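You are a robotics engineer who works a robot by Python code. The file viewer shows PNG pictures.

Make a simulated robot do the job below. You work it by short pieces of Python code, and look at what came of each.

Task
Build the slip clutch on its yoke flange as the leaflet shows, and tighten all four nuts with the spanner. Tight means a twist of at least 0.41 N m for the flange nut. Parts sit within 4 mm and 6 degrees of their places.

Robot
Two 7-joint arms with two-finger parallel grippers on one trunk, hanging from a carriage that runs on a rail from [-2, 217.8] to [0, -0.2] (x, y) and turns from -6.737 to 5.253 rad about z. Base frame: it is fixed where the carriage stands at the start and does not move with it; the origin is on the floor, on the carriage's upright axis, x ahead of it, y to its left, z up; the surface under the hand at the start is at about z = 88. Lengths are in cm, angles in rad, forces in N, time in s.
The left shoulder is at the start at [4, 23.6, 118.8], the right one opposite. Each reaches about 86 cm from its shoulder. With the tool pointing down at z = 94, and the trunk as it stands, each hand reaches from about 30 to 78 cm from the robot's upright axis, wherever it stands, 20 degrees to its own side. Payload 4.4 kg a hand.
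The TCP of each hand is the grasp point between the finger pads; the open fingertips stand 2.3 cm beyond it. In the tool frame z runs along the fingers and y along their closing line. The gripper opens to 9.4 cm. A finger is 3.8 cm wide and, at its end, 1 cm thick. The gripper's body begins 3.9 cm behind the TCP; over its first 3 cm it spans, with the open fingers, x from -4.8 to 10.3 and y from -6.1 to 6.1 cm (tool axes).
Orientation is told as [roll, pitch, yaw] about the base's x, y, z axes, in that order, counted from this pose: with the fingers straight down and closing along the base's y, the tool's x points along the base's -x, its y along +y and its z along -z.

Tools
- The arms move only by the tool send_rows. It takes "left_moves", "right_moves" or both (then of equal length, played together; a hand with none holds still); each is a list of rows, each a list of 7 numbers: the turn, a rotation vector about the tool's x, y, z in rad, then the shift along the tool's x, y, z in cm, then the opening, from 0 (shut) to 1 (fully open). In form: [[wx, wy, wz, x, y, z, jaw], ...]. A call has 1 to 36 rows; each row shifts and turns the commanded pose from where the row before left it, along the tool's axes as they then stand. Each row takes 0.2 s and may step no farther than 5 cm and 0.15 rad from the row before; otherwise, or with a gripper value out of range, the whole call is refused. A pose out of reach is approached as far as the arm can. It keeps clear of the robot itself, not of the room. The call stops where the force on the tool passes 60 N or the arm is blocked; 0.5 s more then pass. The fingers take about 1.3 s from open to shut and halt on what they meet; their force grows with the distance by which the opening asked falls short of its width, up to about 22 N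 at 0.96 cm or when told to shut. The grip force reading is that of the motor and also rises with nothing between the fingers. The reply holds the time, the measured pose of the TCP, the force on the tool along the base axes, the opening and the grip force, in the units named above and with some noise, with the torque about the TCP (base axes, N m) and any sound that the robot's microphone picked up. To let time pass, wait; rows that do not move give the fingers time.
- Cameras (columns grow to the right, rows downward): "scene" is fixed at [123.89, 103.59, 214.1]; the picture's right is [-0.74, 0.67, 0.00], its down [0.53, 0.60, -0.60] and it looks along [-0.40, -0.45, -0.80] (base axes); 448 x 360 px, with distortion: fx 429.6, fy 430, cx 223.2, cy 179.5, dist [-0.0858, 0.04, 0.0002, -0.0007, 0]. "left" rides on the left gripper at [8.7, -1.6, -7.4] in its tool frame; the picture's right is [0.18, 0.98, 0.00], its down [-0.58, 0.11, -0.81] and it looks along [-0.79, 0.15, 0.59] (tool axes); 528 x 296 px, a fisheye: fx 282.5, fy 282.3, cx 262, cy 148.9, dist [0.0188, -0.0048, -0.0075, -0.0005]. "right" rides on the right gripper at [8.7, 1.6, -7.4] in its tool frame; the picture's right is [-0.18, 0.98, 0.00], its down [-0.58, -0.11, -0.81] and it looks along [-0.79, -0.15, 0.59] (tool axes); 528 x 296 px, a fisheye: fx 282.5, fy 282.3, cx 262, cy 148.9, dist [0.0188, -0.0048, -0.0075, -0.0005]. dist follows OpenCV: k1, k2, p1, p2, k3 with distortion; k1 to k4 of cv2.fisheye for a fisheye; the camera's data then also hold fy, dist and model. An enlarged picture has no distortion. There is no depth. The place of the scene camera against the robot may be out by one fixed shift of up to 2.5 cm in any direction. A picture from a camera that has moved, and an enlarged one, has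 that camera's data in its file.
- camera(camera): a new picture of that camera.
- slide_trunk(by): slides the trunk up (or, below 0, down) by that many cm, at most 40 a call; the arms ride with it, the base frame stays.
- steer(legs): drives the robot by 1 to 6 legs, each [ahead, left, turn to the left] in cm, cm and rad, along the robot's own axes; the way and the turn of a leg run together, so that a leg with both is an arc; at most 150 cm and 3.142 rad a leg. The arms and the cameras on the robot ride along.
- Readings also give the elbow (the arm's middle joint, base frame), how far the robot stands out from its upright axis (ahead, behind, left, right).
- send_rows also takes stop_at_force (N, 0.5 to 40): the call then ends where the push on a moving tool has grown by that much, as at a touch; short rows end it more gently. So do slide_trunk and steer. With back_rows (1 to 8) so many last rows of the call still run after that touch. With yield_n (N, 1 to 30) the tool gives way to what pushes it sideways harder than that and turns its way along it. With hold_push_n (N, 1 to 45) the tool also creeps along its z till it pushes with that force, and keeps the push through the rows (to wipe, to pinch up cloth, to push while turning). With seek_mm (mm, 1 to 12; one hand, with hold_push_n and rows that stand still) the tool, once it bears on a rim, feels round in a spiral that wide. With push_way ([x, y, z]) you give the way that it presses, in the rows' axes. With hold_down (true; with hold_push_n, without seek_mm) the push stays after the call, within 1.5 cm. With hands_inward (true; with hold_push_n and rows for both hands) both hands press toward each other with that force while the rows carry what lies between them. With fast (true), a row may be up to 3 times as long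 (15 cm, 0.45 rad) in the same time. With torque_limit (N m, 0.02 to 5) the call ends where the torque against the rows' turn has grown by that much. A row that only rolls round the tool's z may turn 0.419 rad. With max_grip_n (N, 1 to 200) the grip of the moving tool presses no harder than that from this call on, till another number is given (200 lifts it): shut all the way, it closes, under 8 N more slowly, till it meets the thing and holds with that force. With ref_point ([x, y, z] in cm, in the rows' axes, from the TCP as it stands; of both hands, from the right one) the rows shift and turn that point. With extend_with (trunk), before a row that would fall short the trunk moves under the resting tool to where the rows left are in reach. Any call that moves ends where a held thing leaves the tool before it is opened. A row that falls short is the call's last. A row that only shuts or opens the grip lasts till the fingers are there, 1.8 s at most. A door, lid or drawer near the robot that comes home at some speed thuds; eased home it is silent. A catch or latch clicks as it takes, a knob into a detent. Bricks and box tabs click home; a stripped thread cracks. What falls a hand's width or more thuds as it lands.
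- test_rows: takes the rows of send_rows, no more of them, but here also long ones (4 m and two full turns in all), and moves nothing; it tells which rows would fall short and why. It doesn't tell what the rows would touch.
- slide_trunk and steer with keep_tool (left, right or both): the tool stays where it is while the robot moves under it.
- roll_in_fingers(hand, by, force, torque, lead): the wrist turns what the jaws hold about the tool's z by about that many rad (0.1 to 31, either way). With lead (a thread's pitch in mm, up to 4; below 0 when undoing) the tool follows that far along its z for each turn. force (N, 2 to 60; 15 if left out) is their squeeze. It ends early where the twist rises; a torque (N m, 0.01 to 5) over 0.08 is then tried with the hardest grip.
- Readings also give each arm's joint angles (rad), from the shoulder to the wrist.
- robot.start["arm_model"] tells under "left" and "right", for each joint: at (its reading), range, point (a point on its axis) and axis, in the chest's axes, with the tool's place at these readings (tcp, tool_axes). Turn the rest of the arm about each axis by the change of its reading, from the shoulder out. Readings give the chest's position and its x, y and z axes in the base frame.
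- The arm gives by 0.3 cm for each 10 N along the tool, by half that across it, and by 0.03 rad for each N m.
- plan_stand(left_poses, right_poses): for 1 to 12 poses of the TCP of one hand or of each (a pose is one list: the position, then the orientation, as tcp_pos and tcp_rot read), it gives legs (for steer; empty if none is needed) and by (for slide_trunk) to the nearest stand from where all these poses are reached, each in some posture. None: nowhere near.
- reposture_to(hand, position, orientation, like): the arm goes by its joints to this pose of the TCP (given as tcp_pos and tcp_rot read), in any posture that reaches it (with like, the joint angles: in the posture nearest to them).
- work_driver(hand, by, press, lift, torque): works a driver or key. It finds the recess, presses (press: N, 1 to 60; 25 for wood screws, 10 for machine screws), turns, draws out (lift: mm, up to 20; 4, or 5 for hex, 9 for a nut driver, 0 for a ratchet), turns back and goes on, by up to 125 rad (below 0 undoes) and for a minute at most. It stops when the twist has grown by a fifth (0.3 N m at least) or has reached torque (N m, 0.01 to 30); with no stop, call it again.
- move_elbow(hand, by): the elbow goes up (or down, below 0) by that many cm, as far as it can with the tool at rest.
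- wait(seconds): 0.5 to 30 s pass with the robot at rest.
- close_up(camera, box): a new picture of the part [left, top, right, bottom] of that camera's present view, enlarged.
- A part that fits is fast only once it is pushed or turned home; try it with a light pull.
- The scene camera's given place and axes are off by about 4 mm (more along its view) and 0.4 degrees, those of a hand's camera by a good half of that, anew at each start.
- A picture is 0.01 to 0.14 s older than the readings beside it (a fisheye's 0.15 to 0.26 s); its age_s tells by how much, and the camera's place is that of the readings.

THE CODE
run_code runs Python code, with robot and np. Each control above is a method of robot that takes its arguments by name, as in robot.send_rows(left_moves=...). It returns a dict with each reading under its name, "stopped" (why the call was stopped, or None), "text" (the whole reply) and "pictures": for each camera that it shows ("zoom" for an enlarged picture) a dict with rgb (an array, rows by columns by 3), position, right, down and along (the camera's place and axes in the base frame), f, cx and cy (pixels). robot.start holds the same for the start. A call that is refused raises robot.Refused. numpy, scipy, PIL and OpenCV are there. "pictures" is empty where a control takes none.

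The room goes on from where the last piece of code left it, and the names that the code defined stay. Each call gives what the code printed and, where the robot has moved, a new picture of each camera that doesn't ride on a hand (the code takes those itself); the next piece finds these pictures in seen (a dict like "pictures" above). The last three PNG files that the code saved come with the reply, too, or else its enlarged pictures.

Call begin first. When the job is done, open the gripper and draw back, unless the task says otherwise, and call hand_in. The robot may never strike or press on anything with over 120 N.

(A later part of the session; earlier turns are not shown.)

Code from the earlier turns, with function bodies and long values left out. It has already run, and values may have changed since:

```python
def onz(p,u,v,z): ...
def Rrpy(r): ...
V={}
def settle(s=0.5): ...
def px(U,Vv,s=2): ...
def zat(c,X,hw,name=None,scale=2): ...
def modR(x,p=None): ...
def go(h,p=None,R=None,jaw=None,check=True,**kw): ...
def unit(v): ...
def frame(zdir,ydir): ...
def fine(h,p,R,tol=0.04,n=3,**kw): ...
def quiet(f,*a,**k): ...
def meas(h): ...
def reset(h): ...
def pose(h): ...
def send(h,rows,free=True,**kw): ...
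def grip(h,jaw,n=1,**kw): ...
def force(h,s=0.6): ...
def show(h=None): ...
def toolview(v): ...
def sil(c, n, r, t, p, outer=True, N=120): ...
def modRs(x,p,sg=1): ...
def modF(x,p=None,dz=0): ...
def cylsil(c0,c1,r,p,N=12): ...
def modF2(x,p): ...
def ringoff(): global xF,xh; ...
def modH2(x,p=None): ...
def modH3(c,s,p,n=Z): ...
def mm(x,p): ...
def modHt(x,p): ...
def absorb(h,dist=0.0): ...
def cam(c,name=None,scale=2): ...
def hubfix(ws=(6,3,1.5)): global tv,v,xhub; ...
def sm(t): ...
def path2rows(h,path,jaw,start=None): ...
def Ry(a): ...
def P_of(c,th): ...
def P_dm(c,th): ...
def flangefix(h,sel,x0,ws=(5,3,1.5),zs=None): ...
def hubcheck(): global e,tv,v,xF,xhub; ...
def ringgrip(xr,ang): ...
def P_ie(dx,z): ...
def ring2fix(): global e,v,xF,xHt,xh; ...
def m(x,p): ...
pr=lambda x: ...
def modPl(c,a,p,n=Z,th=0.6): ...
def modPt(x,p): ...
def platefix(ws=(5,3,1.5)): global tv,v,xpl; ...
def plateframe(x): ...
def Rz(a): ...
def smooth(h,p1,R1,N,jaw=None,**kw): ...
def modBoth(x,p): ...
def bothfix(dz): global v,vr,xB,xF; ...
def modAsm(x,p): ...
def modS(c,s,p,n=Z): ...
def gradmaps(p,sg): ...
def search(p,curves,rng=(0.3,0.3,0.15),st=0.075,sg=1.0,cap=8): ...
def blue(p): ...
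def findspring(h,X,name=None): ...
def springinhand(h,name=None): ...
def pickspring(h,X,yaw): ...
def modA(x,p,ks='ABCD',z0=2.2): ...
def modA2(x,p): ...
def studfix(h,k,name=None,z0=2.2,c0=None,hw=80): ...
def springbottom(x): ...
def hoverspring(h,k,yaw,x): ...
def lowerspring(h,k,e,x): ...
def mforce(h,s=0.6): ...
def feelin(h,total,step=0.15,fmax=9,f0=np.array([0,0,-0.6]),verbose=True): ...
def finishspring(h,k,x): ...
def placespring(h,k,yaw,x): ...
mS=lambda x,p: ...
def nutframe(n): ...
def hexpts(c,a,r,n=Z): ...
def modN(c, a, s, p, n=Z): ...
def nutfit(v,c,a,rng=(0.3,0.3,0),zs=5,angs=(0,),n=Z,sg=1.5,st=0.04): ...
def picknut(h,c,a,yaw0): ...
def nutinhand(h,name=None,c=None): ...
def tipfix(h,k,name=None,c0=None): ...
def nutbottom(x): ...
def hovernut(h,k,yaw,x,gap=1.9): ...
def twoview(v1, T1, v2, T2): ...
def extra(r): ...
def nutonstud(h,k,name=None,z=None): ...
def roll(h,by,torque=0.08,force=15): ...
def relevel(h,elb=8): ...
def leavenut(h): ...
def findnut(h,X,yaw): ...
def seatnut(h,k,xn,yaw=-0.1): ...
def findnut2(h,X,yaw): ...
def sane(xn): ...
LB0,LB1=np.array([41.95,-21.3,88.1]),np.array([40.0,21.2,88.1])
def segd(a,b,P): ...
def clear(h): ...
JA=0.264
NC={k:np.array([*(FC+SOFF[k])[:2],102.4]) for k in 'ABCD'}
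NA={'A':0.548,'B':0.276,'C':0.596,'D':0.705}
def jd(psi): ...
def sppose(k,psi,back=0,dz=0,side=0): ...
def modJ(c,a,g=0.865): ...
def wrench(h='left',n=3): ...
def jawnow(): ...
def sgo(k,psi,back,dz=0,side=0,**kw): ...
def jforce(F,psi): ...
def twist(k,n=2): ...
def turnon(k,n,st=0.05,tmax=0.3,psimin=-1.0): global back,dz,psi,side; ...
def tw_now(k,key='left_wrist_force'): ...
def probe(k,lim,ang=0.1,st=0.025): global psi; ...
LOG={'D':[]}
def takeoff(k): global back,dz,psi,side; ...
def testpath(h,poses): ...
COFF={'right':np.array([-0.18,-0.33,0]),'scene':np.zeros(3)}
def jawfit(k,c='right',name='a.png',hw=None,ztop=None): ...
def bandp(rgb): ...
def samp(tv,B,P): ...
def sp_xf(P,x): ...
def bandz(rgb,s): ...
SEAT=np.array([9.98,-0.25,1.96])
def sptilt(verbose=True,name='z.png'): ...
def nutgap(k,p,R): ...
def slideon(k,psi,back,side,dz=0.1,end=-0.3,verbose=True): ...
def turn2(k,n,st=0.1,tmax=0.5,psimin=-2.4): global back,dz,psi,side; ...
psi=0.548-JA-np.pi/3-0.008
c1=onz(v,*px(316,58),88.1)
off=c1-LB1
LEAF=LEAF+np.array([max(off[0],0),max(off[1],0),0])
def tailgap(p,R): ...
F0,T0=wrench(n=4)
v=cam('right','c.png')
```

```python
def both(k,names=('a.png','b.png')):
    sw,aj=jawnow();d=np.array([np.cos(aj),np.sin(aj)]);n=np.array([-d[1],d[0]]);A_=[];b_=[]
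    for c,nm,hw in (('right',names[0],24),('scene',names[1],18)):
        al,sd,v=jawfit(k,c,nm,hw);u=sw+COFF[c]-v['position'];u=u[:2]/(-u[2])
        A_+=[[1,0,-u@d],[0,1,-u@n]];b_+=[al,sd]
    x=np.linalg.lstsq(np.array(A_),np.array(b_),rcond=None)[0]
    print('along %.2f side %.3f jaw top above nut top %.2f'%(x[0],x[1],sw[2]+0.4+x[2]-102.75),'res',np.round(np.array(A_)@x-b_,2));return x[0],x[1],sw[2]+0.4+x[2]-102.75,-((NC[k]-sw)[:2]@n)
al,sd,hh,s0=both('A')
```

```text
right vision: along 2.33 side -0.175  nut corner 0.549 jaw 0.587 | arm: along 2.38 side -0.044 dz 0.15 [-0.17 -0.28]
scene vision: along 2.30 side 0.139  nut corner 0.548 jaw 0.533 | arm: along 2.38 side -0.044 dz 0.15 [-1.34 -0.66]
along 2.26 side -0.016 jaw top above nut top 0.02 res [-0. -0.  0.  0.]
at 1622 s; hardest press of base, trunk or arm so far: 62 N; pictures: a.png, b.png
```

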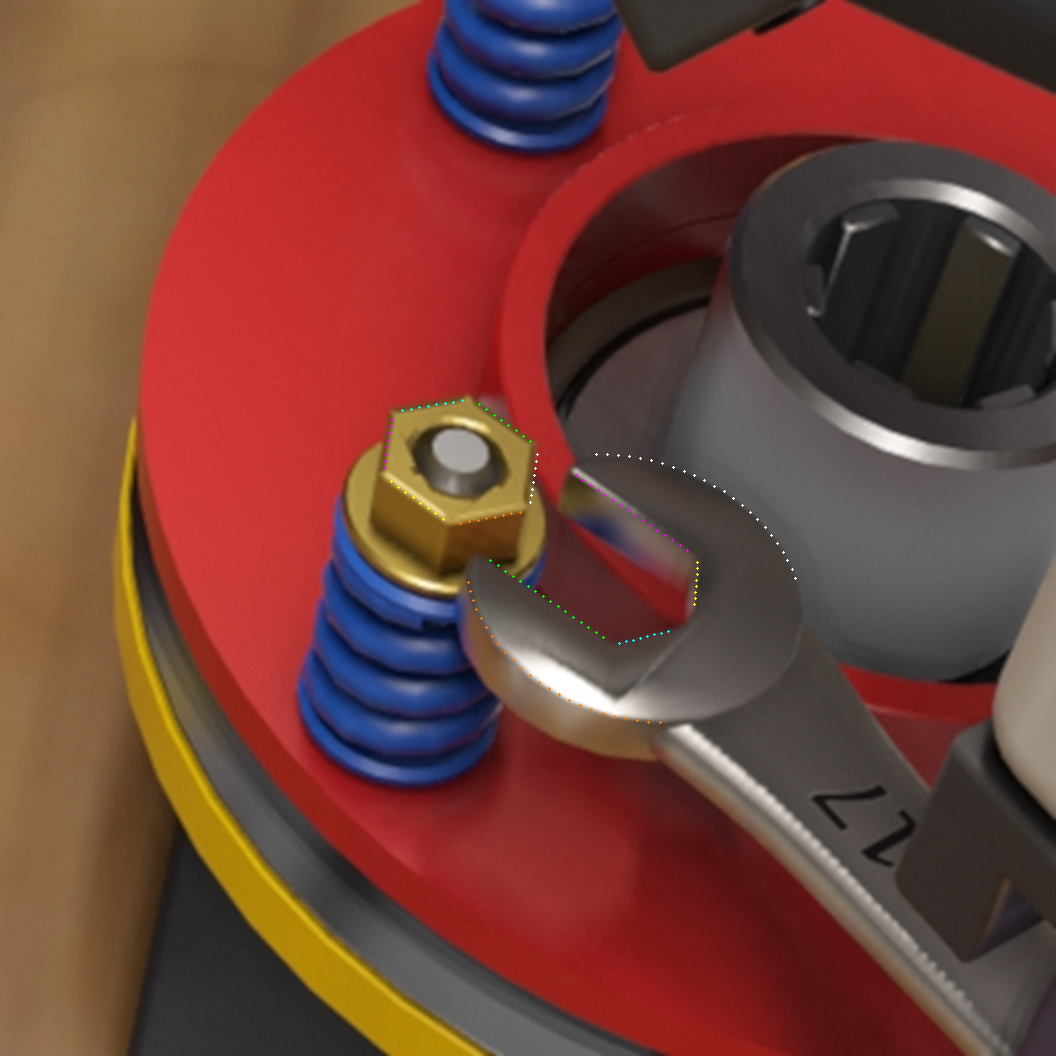

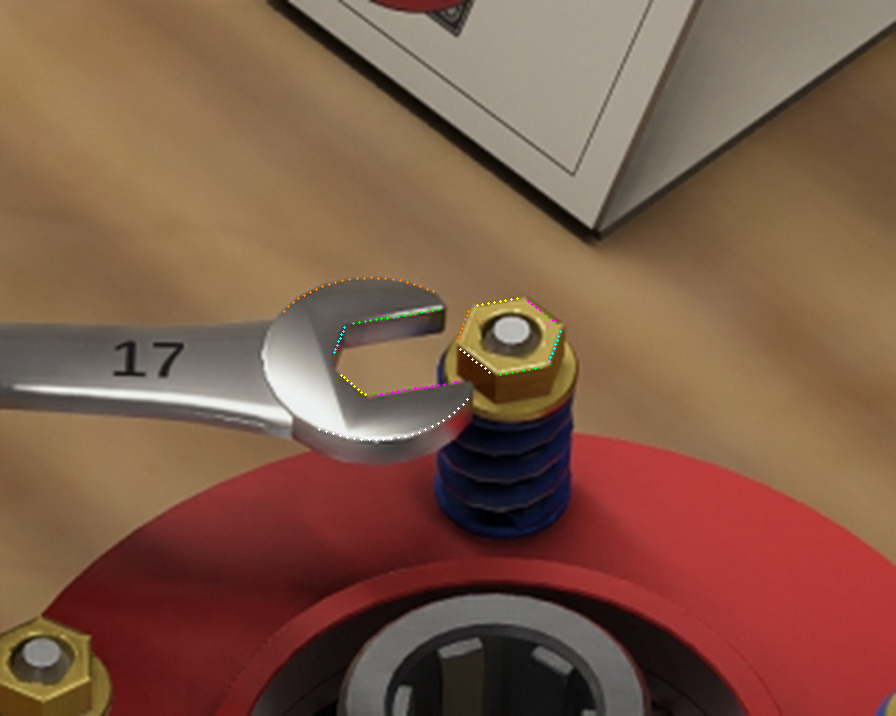

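```python
dz=0.19
back,side,ok=slideon('A',psi,2.3,s0+sd,dz);print(back,side,ok)
if ok:
    back+=0.1;sgo('A',psi,back,dz,side,free=False)
    v=zat('scene',NC['A']+COFF['scene'],16,'a.png')
    turn2('A',12,0.12,0.58,-2.3);sptilt();clear('left');clear('right');print('tail gap',tailgap(*pose('left')))
v=zat('scene',NC['A']+COFF['scene'],16,'b.png');v=cam('right','c.png')
```

```text
2.08:(0.2 0.3 -0.1) 1.98:(0.1 -0.1 0.1) 1.88:(-0.2 0.3 -0.0) 1.78:(-0.1 0.8 0.5) 1.68:(0.3 0.1 0.0) 1.58:(0.3 0.7 0.3) 1.48:(-0.2 0.0 -0.3) 1.38:(-0.1 0.4 -0.3) 1.16:(-0.2 0.3 0.3) 0.94:(0.1 0.3 0.5) 0.72:(0.3 0.3 0.0) 0.50:(0.2 1.1 -0.0) 0.40:(-0.0 1.1 -0.3) 0.30:(0.2 0.6 -0.4) 0.20:(-0.0 0.1 0.5) 0.10:(-0.2 -0.1 0.0) -0.00:(-2.3 0.4 0.7)
-8.604228440844963e-16 0.02771582152789938 True
psi -0.89 (+0.001) tot 0.06 twist -0.01 then 0.03 Tz 0.03 [-4.   0.9  0.2] w 1.7 b 0.10 s 0.03 dz 0.19 q7 0.332 elb [ 47.  52. 130.]
psi -1.01 (+0.001) tot 0.18 twist 0.03 then 0.04 Tz 0.01 [-2.9  0.6  0.4] w 1.7 b 0.14 s 0.03 dz 0.19 q7 0.246 elb [ 47.  52. 130.]
psi -1.13 (-0.002) tot 0.30 twist -0.02 then 0.02 Tz 0.01 [-3.4  0.8  0.8] w 1.7 b 0.18 s 0.04 dz 0.19 q7 0.164 elb [ 47.  52. 130.]
psi -1.25 (+0.003) tot 0.42 twist -0.00 then -0.00 Tz 0.12 [-0.4  0.8  0.1] w 1.71 b 0.22 s 0.04 dz 0.19 q7 0.084 elb [ 48.  52. 130.]
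psi -1.37 (-0.003) tot 0.54 twist -0.01 then 0.02 Tz -0.10 [-2.  -0.4 -0.6] w 1.7 b 0.22 s 0.07 dz 0.19 q7 -0.003 elb [ 47.  52. 130.]
psi -1.49 (-0.010) tot 0.66 twist 0.00 then 0.07 Tz -0.17 [-2.7 -1.1 -0.3] w 1.7 b 0.26 s 0.04 dz 0.19 q7 -0.091 elb [ 47.  52. 130.]
psi -1.61 (-0.008) tot 0.78 twist 0.02 then 0.01 Tz -0.05 [-2.1 -0.7  0.3] w 1.7 b 0.30 s -0.00 dz 0.19 q7 -0.168 elb [ 47.  52. 130.]
psi -1.73 (-0.007) tot 0.90 twist 0.09 then 0.01 Tz -0.08 [ 0.8 -1.1 -0.9] w 1.71 b 0.34 s -0.03 dz 0.19 q7 -0.246 elb [ 47.  53. 130.]
psi -1.85 (-0.009) tot 1.02 twist 0.13 then 0.02 Tz -0.09 [-1.6 -1.3 -1.1] w 1.71 b 0.32 s -0.06 dz 0.19 q7 -0.333 elb [ 47.  53. 130.]
psi -1.97 (-0.007) tot 1.14 twist 0.10 then 0.03 Tz -0.04 [-0.3 -1.2  0.4] w 1.71 b 0.32 s -0.10 dz 0.19 q7 -0.415 elb [ 47.  53. 131.]
psi -2.09 (-0.005) tot 1.26 twist 0.05 then 0.02 Tz -0.02 [-0.7 -1.   0. ] w 1.71 b 0.32 s -0.12 dz 0.19 q7 -0.504 elb [ 47.  54. 131.]
psi -2.21 (-0.009) tot 1.38 twist 0.19 then 0.17 Tz -0.07 [ 1.  -2.5 -0.3] w 1.71 b 0.32 s -0.14 dz 0.19 q7 -0.592 elb [ 47.  54. 131.]
spanner tilt(head up) -0.008 slip 0.02 dy -0.01 yaw -0.001 ncc 0.92 seat [10.   -0.26  2.03]
left clearance to leaflet: upper 34.1 fore 21.8 hand 14.0 cam 24.8
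right clearance to leaflet: upper 19.4 fore 18.4 hand 28.5 cam 31.4
tail gap 6.873273240716415
at 1662 s; hardest press of base, trunk or arm so far: 62 N; pictures: scene, a.png, b.png, c.png
```

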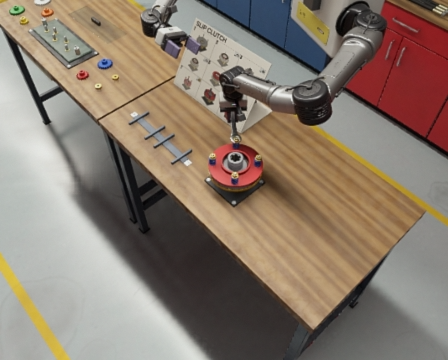

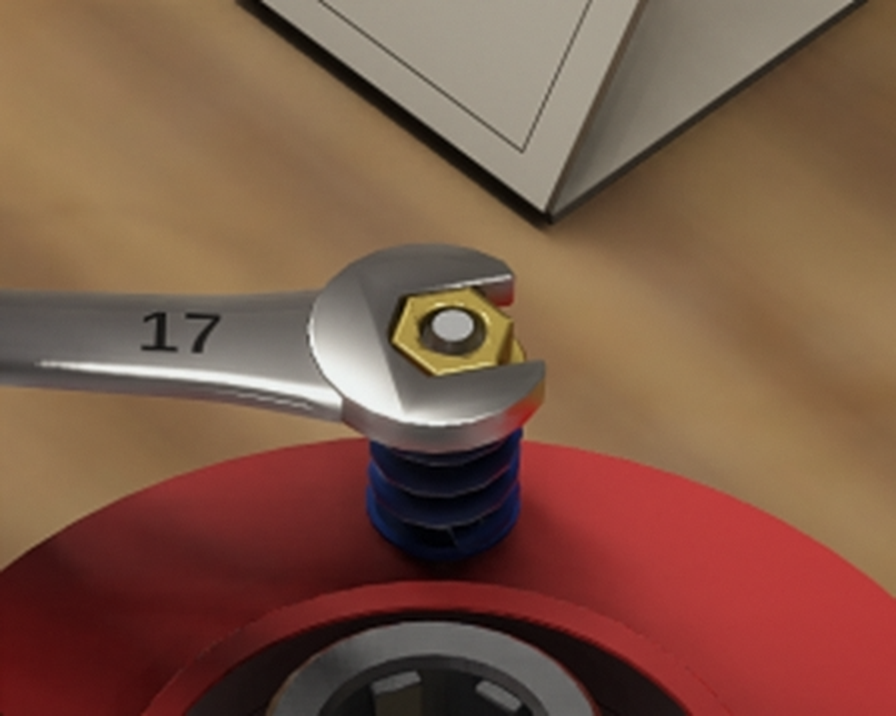

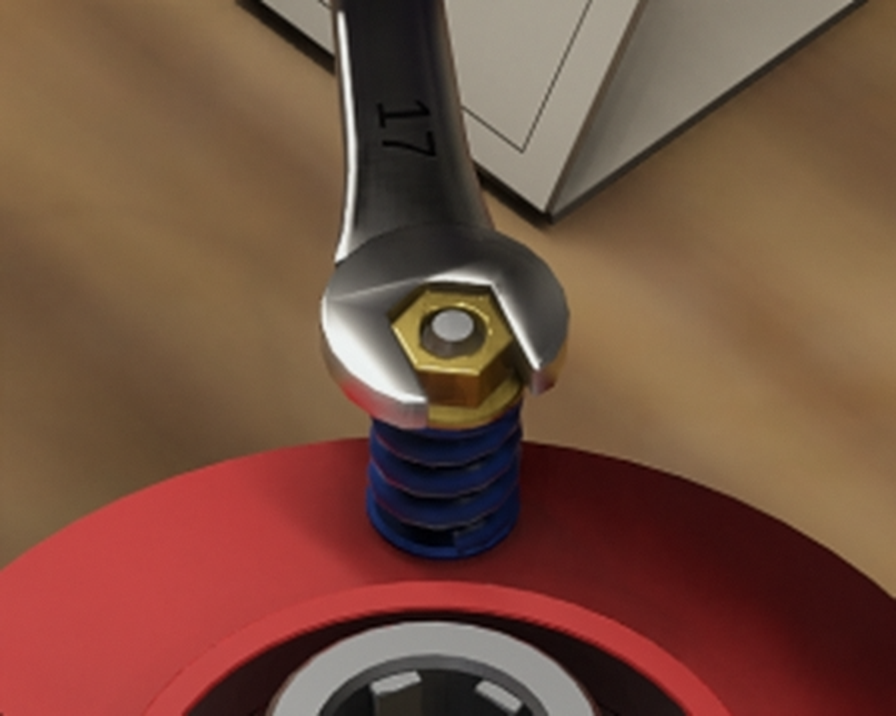

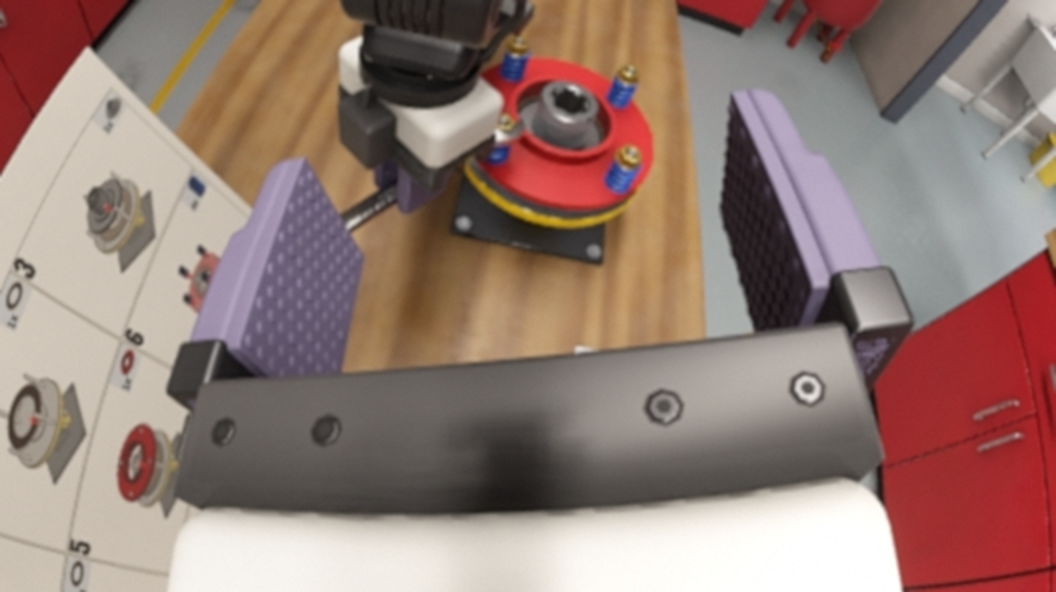

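```python
turn2('A',3,0.11,0.6,-4.05);print('tail gap',tailgap(*pose('left')))
v=zat('scene',pose('left')[0]+pose('left')[1]@np.array([-8.5,0,2])+COFF['scene'],30,'a.png');v=cam('right','b.png')
```

```text
psi -2.32 (-0.014) tot 1.49 twist 0.22 then 0.16 Tz -0.11 [ 2.8 -3.7 -0.4] w 1.71 b 0.30 s -0.17 dz 0.19 q7 -0.679 elb [ 47.  55. 131.]
psi -2.43 (-0.004) tot 1.60 twist 0.24 then 0.03 Tz 0.22 [-2.   0.7  0.9] w 1.71 b 0.28 s -0.23 dz 0.19 q7 -0.77 elb [ 47.  56. 131.]
psi -2.54 (-0.009) tot 1.71 twist 0.28 then 0.12 Tz -0.02 [-1.2 -1.2 -0.7] w 1.7 b 0.28 s -0.20 dz 0.19 q7 -0.871 elb [ 46.  57. 131.]
tail gap 3.2689905556754337
at 1667 s; hardest press of base, trunk or arm so far: 62 N; pictures: scene, a.png, b.png
```

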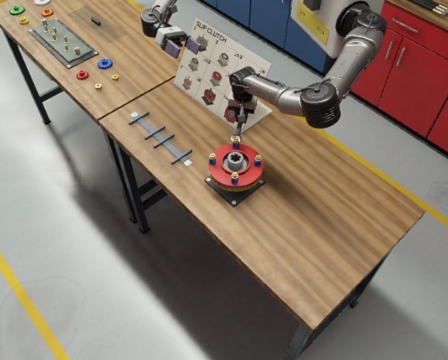

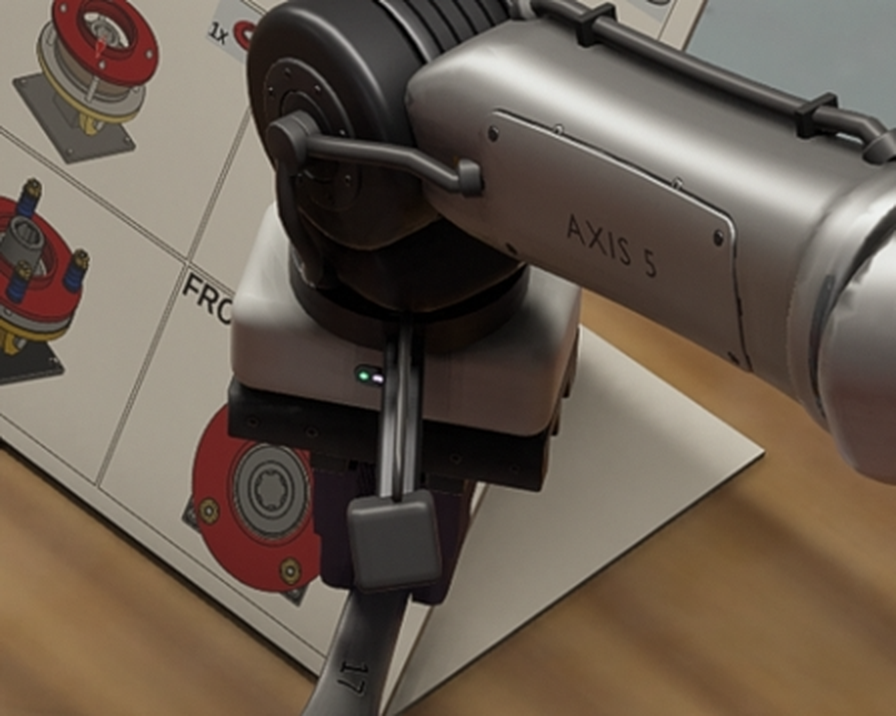

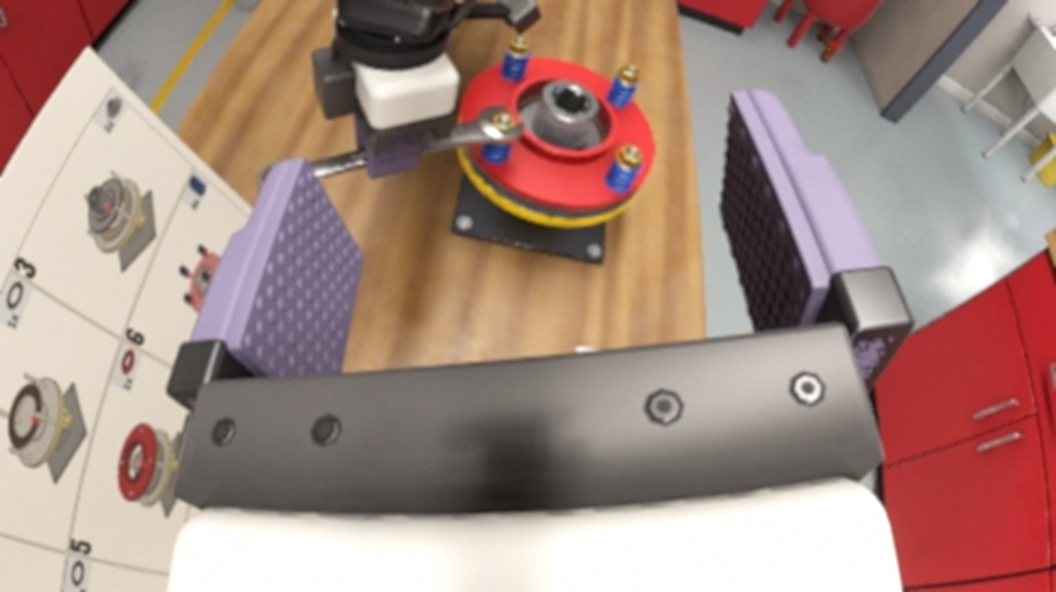

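```python
turn2('A',13,0.115,0.62,-4.05);sptilt();clear('left')
A_=np.array(LOG['A']);A_=A_[A_[:,0]>1.0];print(np.polyval(np.polyfit(A_[:,0],A_[:,1],1),A_[-1,0]),np.polyfit(A_[:,0],A_[:,1],1),np.polyfit(A_[:,0],A_[:,2],1))
v=zat('right',NC['A']+COFF['right'],25,'b.png')
```

```text
psi -2.66 (-0.006) tot 1.83 twist 0.30 then 0.10 Tz 0.09 [-0.3 -1.1  1. ] w 1.71 b 0.28 s -0.22 dz 0.19 q7 -0.97 elb [ 46.  58. 131.]
psi -2.77 (-0.005) tot 1.94 twist 0.32 then 0.26 Tz 0.11 [ 0.5 -2.3  0.9] w 1.71 b 0.28 s -0.22 dz 0.19 q7 -1.075 elb [ 46.  59. 132.]
psi -2.89 (-0.004) tot 2.06 twist 0.34 then 0.25 Tz 0.07 [ 1.2 -2.3 -1. ] w 1.7 b 0.26 s -0.22 dz 0.19 q7 -1.189 elb [ 46.  60. 132.]
psi -3.00 (-0.001) tot 2.17 twist 0.34 then 0.28 Tz 0.23 [ 3.2 -1.  -1.8] w 1.71 b 0.24 s -0.22 dz 0.19 q7 -1.307 elb [ 45.  61. 132.]
psi -3.12 (-0.005) tot 2.29 twist 0.43 then 0.38 Tz 0.24 [ 2.7 -2.4  0.1] w 1.71 b 0.22 s -0.17 dz 0.19 q7 -1.435 elb [ 45.  62. 133.]
psi -3.23 (-0.003) tot 2.40 twist 0.36 then 0.26 Tz 0.22 [ 2.4 -1.7  0. ] w 1.71 b 0.20 s -0.14 dz 0.19 q7 -1.559 elb [ 44.  63. 133.]
psi -3.35 (-0.006) tot 2.52 twist 0.29 then 0.37 Tz 0.10 [ 2.6 -2.8 -0. ] w 1.7 b 0.18 s -0.11 dz 0.19 q7 -1.703 elb [ 43.  64. 133.]
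psi -3.46 (-0.004) tot 2.63 twist 0.55 then 0.52 Tz 0.15 [ 2.2 -3.  -1.3] w 1.71 b 0.16 s -0.10 dz 0.19 q7 -1.845 elb [ 43.  65. 133.]
psi -3.58 (+0.000) tot 2.75 twist 0.41 then 0.42 Tz 0.14 [ 2.7 -3.2  0.3] w 1.71 b 0.14 s -0.07 dz 0.19 q7 -1.988 elb [ 43.  66. 133.]
psi -3.69 (-0.003) tot 2.86 twist 0.50 then 0.39 Tz 0.14 [ 2.4 -4.4  0.1] w 1.7 b 0.12 s -0.06 dz 0.19 q7 -2.143 elb [ 42.  67. 133.]
psi -3.81 (-0.003) tot 2.98 twist 0.46 then 0.43 Tz 0.30 [ 2.7 -2.6 -1.5] w 1.71 b 0.10 s -0.07 dz 0.19 q7 -2.297 elb [ 42.  68. 134.]
psi -3.92 (-0.004) tot 3.09 twist 0.38 then 0.46 Tz 0.23 [ 1.7 -2.9  0.6] w 1.71 b 0.10 s -0.02 dz 0.19 q7 -2.447 elb [ 41.  68. 134.]
psi -4.04 (-0.006) tot 3.21 twist 0.53 then 0.41 Tz 0.23 [-0.8 -2.4 -0.6] w 1.71 b 0.10 s 0.01 dz 0.19 q7 -2.613 elb [ 41.  69. 134.]
spanner tilt(head up) -0.009 slip 0.07 dy 0.07 yaw 0.015 ncc 0.41 seat [10.05 -0.05  2.04]
left clearance to leaflet: upper 35.9 fore 28.3 hand 22.7 cam 24.8
0.522115157955149 [ 0.185 -0.071] [ 0.223 -0.218]
at 1690 s; hardest press of base, trunk or arm so far: 62 N; pictures: scene, b.png
```

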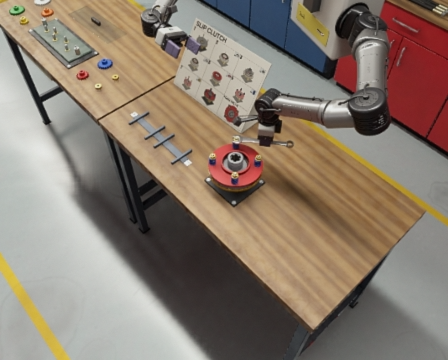

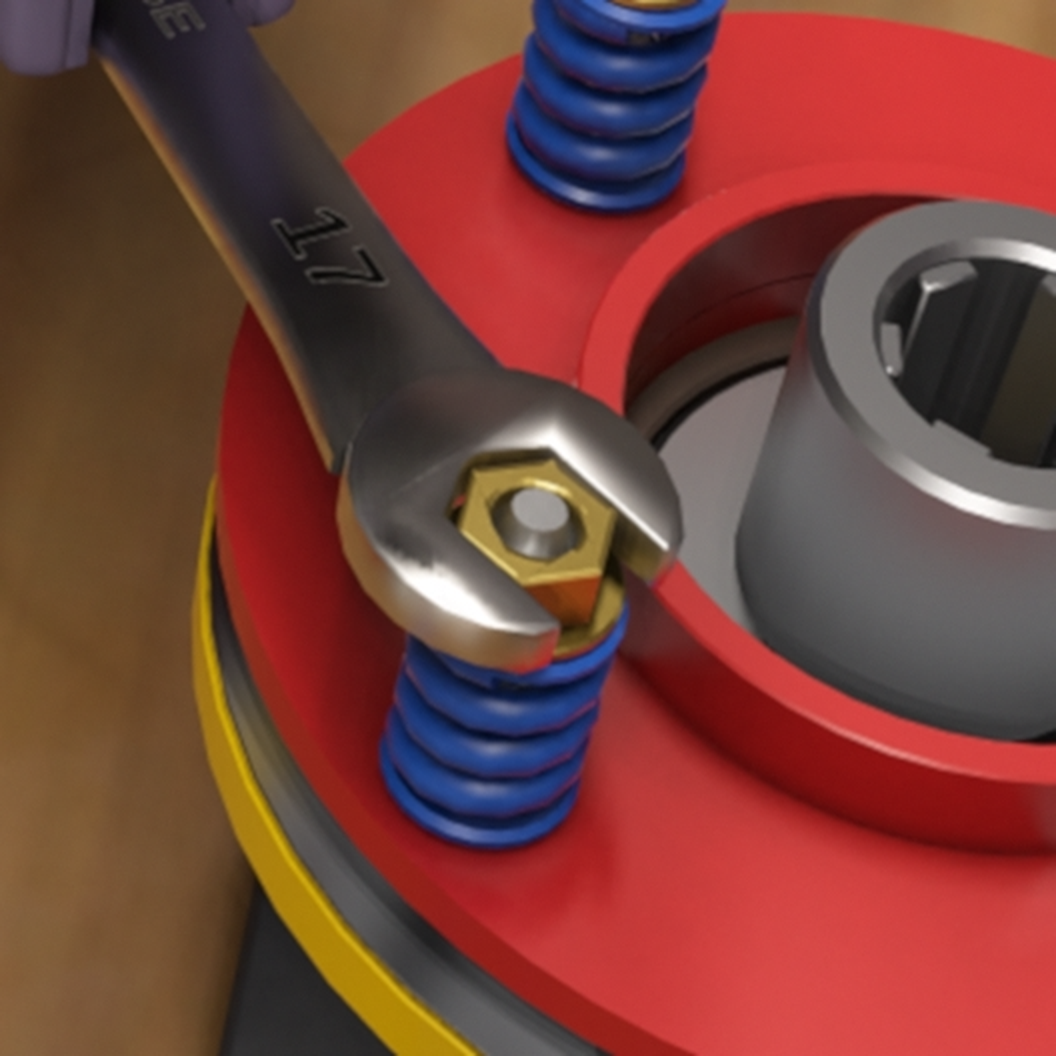

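```python
print(nutgap('A',*sppose('A',psi-0.12,0.1)),nutgap('A',*sppose('A',psi-0.075,2.9)))
turn2('A',1,0.12,0.7,-4.2)
NA['A']=(psi+JA+0.06)%(np.pi/3)
takeoff('A');sptilt()
for k_ in (1,2):
    ps=0.596-JA+k_*np.pi/3;print(ps,[round(nutgap('C',*sppose('C',a,b)),2) for a,b in ((ps,0),(ps,2.6),(-1.05,0))])
    print(testpath('left',[(np.array([58,42,111.]),Rrpy([0,0,-2.4])),(np.array([62,44,111.]),Rrpy([0,0,-0.5])),sppose('C',ps,2.6,6)]+[sppose('C',a,0,0) for a in np.linspace(ps,-1.05,7)]))
```

```text
2.3743052428193216 3.857885894167927
psi -4.16 (-0.007) tot 3.33 twist 0.56 then 0.52 Tz 0.19 [ 1.1 -3.8  0.2] w 1.71 b 0.10 s 0.03 dz 0.19 q7 -2.77 elb [ 41.  69. 134.]
unloaded 0.03 [-0.6 -0.8  0.3]
   back 0.4 twist -0.01 [ 0.2 -0.2  0.1]
   back 0.8 twist 0.03 [-0.2 -0.4  0. ]
   back 1.6 twist -0.01 [ 0.   0.2 -0.1]
   back 2.2 twist 0.02 [-0.  -0.2 -0. ]
left pos [ 46.26  41.9  109.58] cmd [ 46.27  41.89 109.41] rot [0.004 0.    2.162] F [0.0, 0.3, -1.7] T [0.02, 0.0, 0.01] w 1.7 gf 22.5 
    q [1.799, 1.117, -2.089, 2.227, 1.461, -1.262, -2.723] elb [38.07, 71.68, 135.94] t 1701.6 chestz 133.17 
spanner tilt(head up) 0.021 slip 0.00 dy 0.07 yaw 0.017 ncc 0.36 seat [ 9.98 -0.04  1.78]
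1.3791975511965977 [np.float64(6.99), np.float64(6.93), np.float64(1.86)]
(21, 'every row is in reach')
2.426395102393195 [np.float64(3.44), np.float64(3.45), np.float64(1.86)]
(29, 'left hand would fall short: row 16, 17 (row 16: joint 6, 7 at its end (1 is at the shoulder); short by 0.7 cm and 0.209 rad; another posture of the arm reaches the last pose; with extend_with the robot looks for a place from which the rows are in reach)')
at 1702 s; hardest press of base, trunk or arm so far: 62 N; pictures: scene, 2627_zoom.png
```

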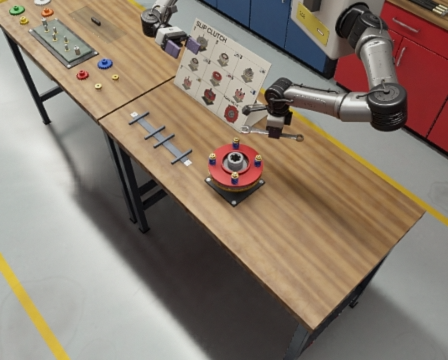

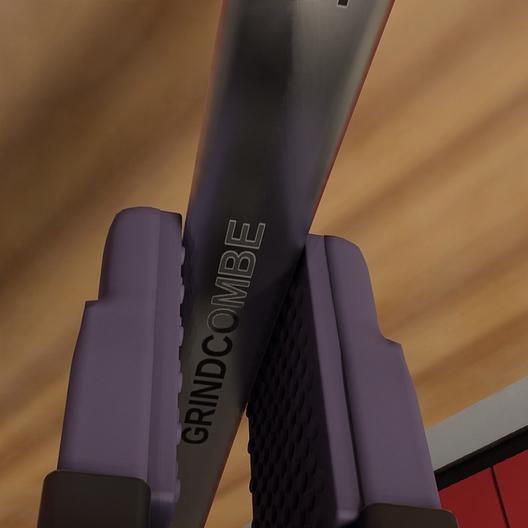

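```python
psi=0.596-JA+np.pi/3-0.008;SEAT[0]=10.08
smooth('left',[58,42,111],Rrpy([0,0,-2.4]),26);smooth('left',[62,44,111],Rrpy([0,0,-0.5]),28);smooth('left',*sppose('C',psi,2.6,5.5),28);settle();show('left')
smooth('left',*sppose('C',psi,2.6,0.8),12);settle();sgo('C',psi,2.4,0.17);F0,T0=wrench(n=4);print(F0,T0);show('left');sptilt()
al,sd,hh,s0=both('C')
```

```text
left pos [ 66.65  55.46 109.98] cmd [ 66.66  55.46 109.97] rot [ 0.002 -0.003  1.368] F [0.7, 0.1, -2.1] T [0.03, -0.02, -0.03] w 1.7 gf 22.8 
    q [1.73, 1.068, -2.046, 1.405, 1.705, -1.257, 1.963] elb [39.38, 70.18, 135.73] t 1719.3 chestz 134.02 
[-0.092 -0.162 -1.312] [ 0.018  0.003 -0.022]
left pos [ 66.8   55.35 104.6 ] cmd [ 66.74  55.31 104.56] rot [-0.005  0.001  1.377] F [-0.1, -0.5, -0.9] T [0.01, -0.01, -0.06] w 1.7 gf 21.9 
    q [1.613, 1.037, -2.039, 1.36, 1.689, -1.15, 1.967] elb [39.97, 69.43, 133.58] t 1725.3 chestz 134.02 
spanner tilt(head up) 0.024 slip -0.01 dy 0.07 yaw 0.019 ncc 0.44 seat [ 9.97 -0.01  1.76]
right vision: along 2.24 side -0.024  nut corner 0.597 jaw 0.588 | arm: along 2.43 side -0.068 dz 0.21 [-0.12 -0.16]
scene vision: along 2.60 side -0.210  nut corner 0.603 jaw 0.611 | arm: along 2.43 side -0.068 dz 0.21 [-1.22 -0.62]
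along 2.50 side -0.106 jaw top above nut top 0.07 res [ 0.  0. -0. -0.]
at 1725 s; hardest press of base, trunk or arm so far: 62 N; pictures: scene, a.png, b.png
```

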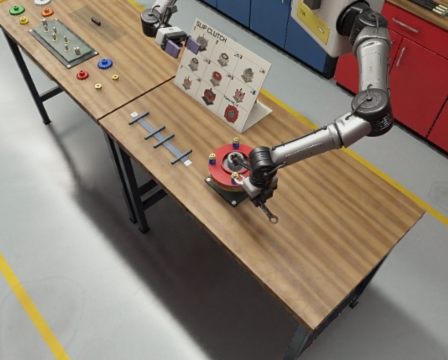

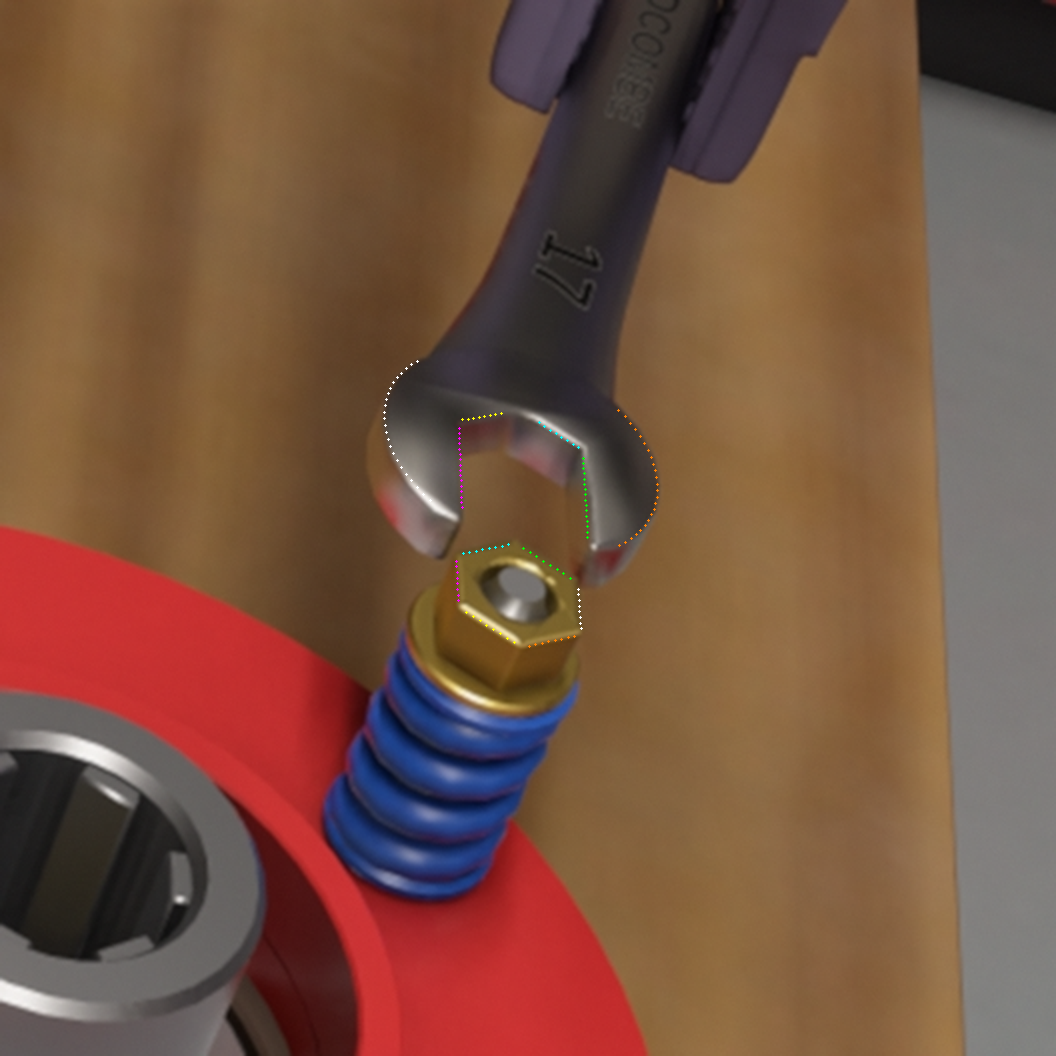

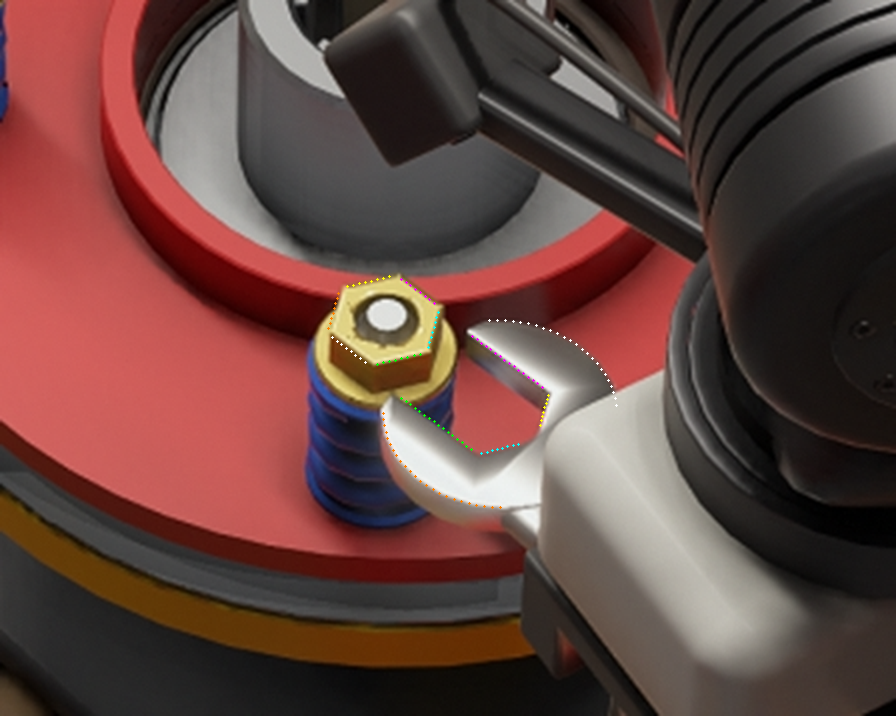

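```python
dz=0.2
sgo('C',psi,2.3,dz,s0+sd);settle()
back,side,ok=slideon('C',psi,2.3,s0+sd,dz);print(back,side,ok)
if ok:
    back+=0.1;sgo('C',psi,back,dz,side,free=False)
    v=zat('right',NC['C']+COFF['right'],22,'a.png')
    turn2('C',21,0.12,0.6,-1.08);sptilt();clear('left')
v=zat('scene',NC['C']+COFF['scene'],16,'b.png');v=zat('right',NC['C']+COFF['right'],22,'c.png')
```

```text
2.08:(-0.1 -0.1 -0.4) 1.98:(-0.9 0.2 0.3) 1.88:(-2.6 0.6 -0.1) [s0.01 (-3.0 0.9 0.2)] [s0.06 (-0.5 -0.1 0.4)] 1.78:(0.3 0.8 -0.3) 1.68:(-0.8 0.6 -0.2) 1.58:(-0.4 0.4 -0.3) 1.48:(0.1 0.1 -0.2) 1.38:(-0.3 0.0 0.2) 1.16:(-0.4 0.4 -0.1) 0.94:(-0.2 0.1 0.2) 0.72:(0.0 0.1 -0.5) 0.50:(0.3 -0.1 0.3) 0.40:(-0.4 -0.1 0.3) 0.30:(-0.4 -0.0 -0.2) 0.20:(0.1 0.1 0.1) 0.10:(-0.2 0.3 0.0) -0.00:(-2.5 0.7 0.2)
-8.604228440844963e-16 0.062005061347942966 True
psi 1.25 (+0.003) tot 0.06 twist 0.06 then 0.05 Tz -0.03 [-1.9 -0.1 -0.5] w 1.7 b 0.10 s 0.06 dz 0.20 q7 1.868 elb [ 42.  67. 133.]
psi 1.13 (+0.003) tot 0.18 twist 0.11 then 0.02 Tz 0.00 [-3.1  0.5  0.9] w 1.7 b 0.10 s 0.05 dz 0.20 q7 1.719 elb [ 42.  66. 133.]
psi 1.01 (-0.001) tot 0.30 twist 0.07 then 0.10 Tz -0.08 [-2.6 -1.1  1.1] w 1.7 b 0.14 s 0.04 dz 0.20 q7 1.569 elb [ 43.  65. 132.]
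psi 0.89 (-0.002) tot 0.42 twist 0.29 then 0.15 Tz 0.00 [-1.4 -0.8  0.8] w 1.7 b 0.18 s 0.01 dz 0.20 q7 1.426 elb [ 43.  64. 132.]
psi 0.77 (-0.003) tot 0.54 twist 0.19 then 0.12 Tz 0.02 [-3.  -0.9 -0.9] w 1.7 b 0.18 s -0.01 dz 0.20 q7 1.3 elb [ 44.  63. 132.]
psi 0.65 (+0.002) tot 0.66 twist 0.23 then 0.11 Tz 0.03 [-2.3 -0.8  1. ] w 1.7 b 0.22 s -0.03 dz 0.20 q7 1.166 elb [ 45.  62. 131.]
psi 0.53 (-0.001) tot 0.78 twist 0.12 then 0.14 Tz 0.09 [-1.9 -0.6 -0.4] w 1.7 b 0.22 s -0.04 dz 0.20 q7 1.038 elb [ 45.  61. 131.]
psi 0.41 (-0.006) tot 0.90 twist 0.25 then 0.22 Tz 0.00 [-0.3 -2.5  0.7] w 1.7 b 0.22 s -0.03 dz 0.20 q7 0.901 elb [ 46.  59. 130.]
psi 0.29 (-0.011) tot 1.02 twist 0.09 then 0.09 Tz -0.14 [-0.3 -2.3 -0.6] w 1.7 b 0.22 s -0.06 dz 0.20 q7 0.773 elb [ 46.  58. 131.]
psi 0.17 (-0.007) tot 1.14 twist 0.17 then 0.26 Tz -0.14 [-1.5 -2.4 -0.7] w 1.7 b 0.22 s -0.11 dz 0.20 q7 0.656 elb [ 46.  57. 131.]
psi 0.05 (-0.007) tot 1.26 twist 0.23 then 0.30 Tz 0.00 [-1.3 -2.1  0.7] w 1.7 b 0.22 s -0.16 dz 0.20 q7 0.55 elb [ 47.  56. 131.]
psi -0.07 (-0.006) tot 1.38 twist 0.33 then 0.39 Tz -0.05 [-1.  -3.4 -1. ] w 1.7 b 0.22 s -0.17 dz 0.20 q7 0.449 elb [ 47.  55. 131.]
psi -0.19 (-0.003) tot 1.50 twist 0.31 then 0.32 Tz 0.04 [-1.2 -2.9  0.3] w 1.7 b 0.22 s -0.20 dz 0.20 q7 0.353 elb [ 47.  55. 130.]
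psi -0.31 (-0.003) tot 1.62 twist 0.48 then 0.44 Tz 0.02 [ 1.3 -4.6  0.3] w 1.7 b 0.22 s -0.22 dz 0.20 q7 0.253 elb [ 47.  54. 131.]
psi -0.43 (+0.002) tot 1.74 twist 0.48 then 0.38 Tz 0.17 [-0.7 -2.6  2.6] w 1.7 b 0.20 s -0.26 dz 0.20 q7 0.166 elb [ 47.  54. 131.]
psi -0.55 (+0.001) tot 1.86 twist 0.56 then 0.50 Tz 0.20 [-0.6 -2.5  0.2] w 1.71 b 0.20 s -0.25 dz 0.24 q7 0.084 elb [ 47.  54. 131.]
psi -0.67 (-0.002) tot 1.98 twist 0.54 then 0.49 Tz 0.17 [ 2.5 -4.3 -0.5] w 1.7 b 0.20 s -0.23 dz 0.24 q7 0.002 elb [ 47.  54. 131.]
psi -0.79 (-0.003) tot 2.10 twist 0.51 then 0.47 Tz 0.14 [ 1.8 -3.9 -0.5] w 1.71 b 0.18 s -0.23 dz 0.24 q7 -0.075 elb [ 47.  54. 131.]
psi -0.91 (-0.005) tot 2.22 twist 0.61 then 0.43 Tz 0.24 [ 2.6 -2.9 -0.1] w 1.71 b 0.16 s -0.23 dz 0.24 q7 -0.157 elb [ 47.  54. 131.]
psi -1.03 (-0.006) tot 2.34 twist 0.56 then 0.53 Tz 0.05 [ 2.6 -5.1 -0.5] w 1.7 b 0.14 s -0.20 dz 0.24 q7 -0.227 elb [ 47.  54. 131.]
end of swing
spanner tilt(head up) -0.008 slip 0.11 dy -0.03 yaw -0.005 ncc 0.80 seat [10.09 -0.32  2.03]
left clearance to leaflet: upper 34.4 fore 40.7 hand 35.6 cam 39.1
at 1782 s; hardest press of base, trunk or arm so far: 62 N; pictures: scene, a.png, b.png, c.png
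```

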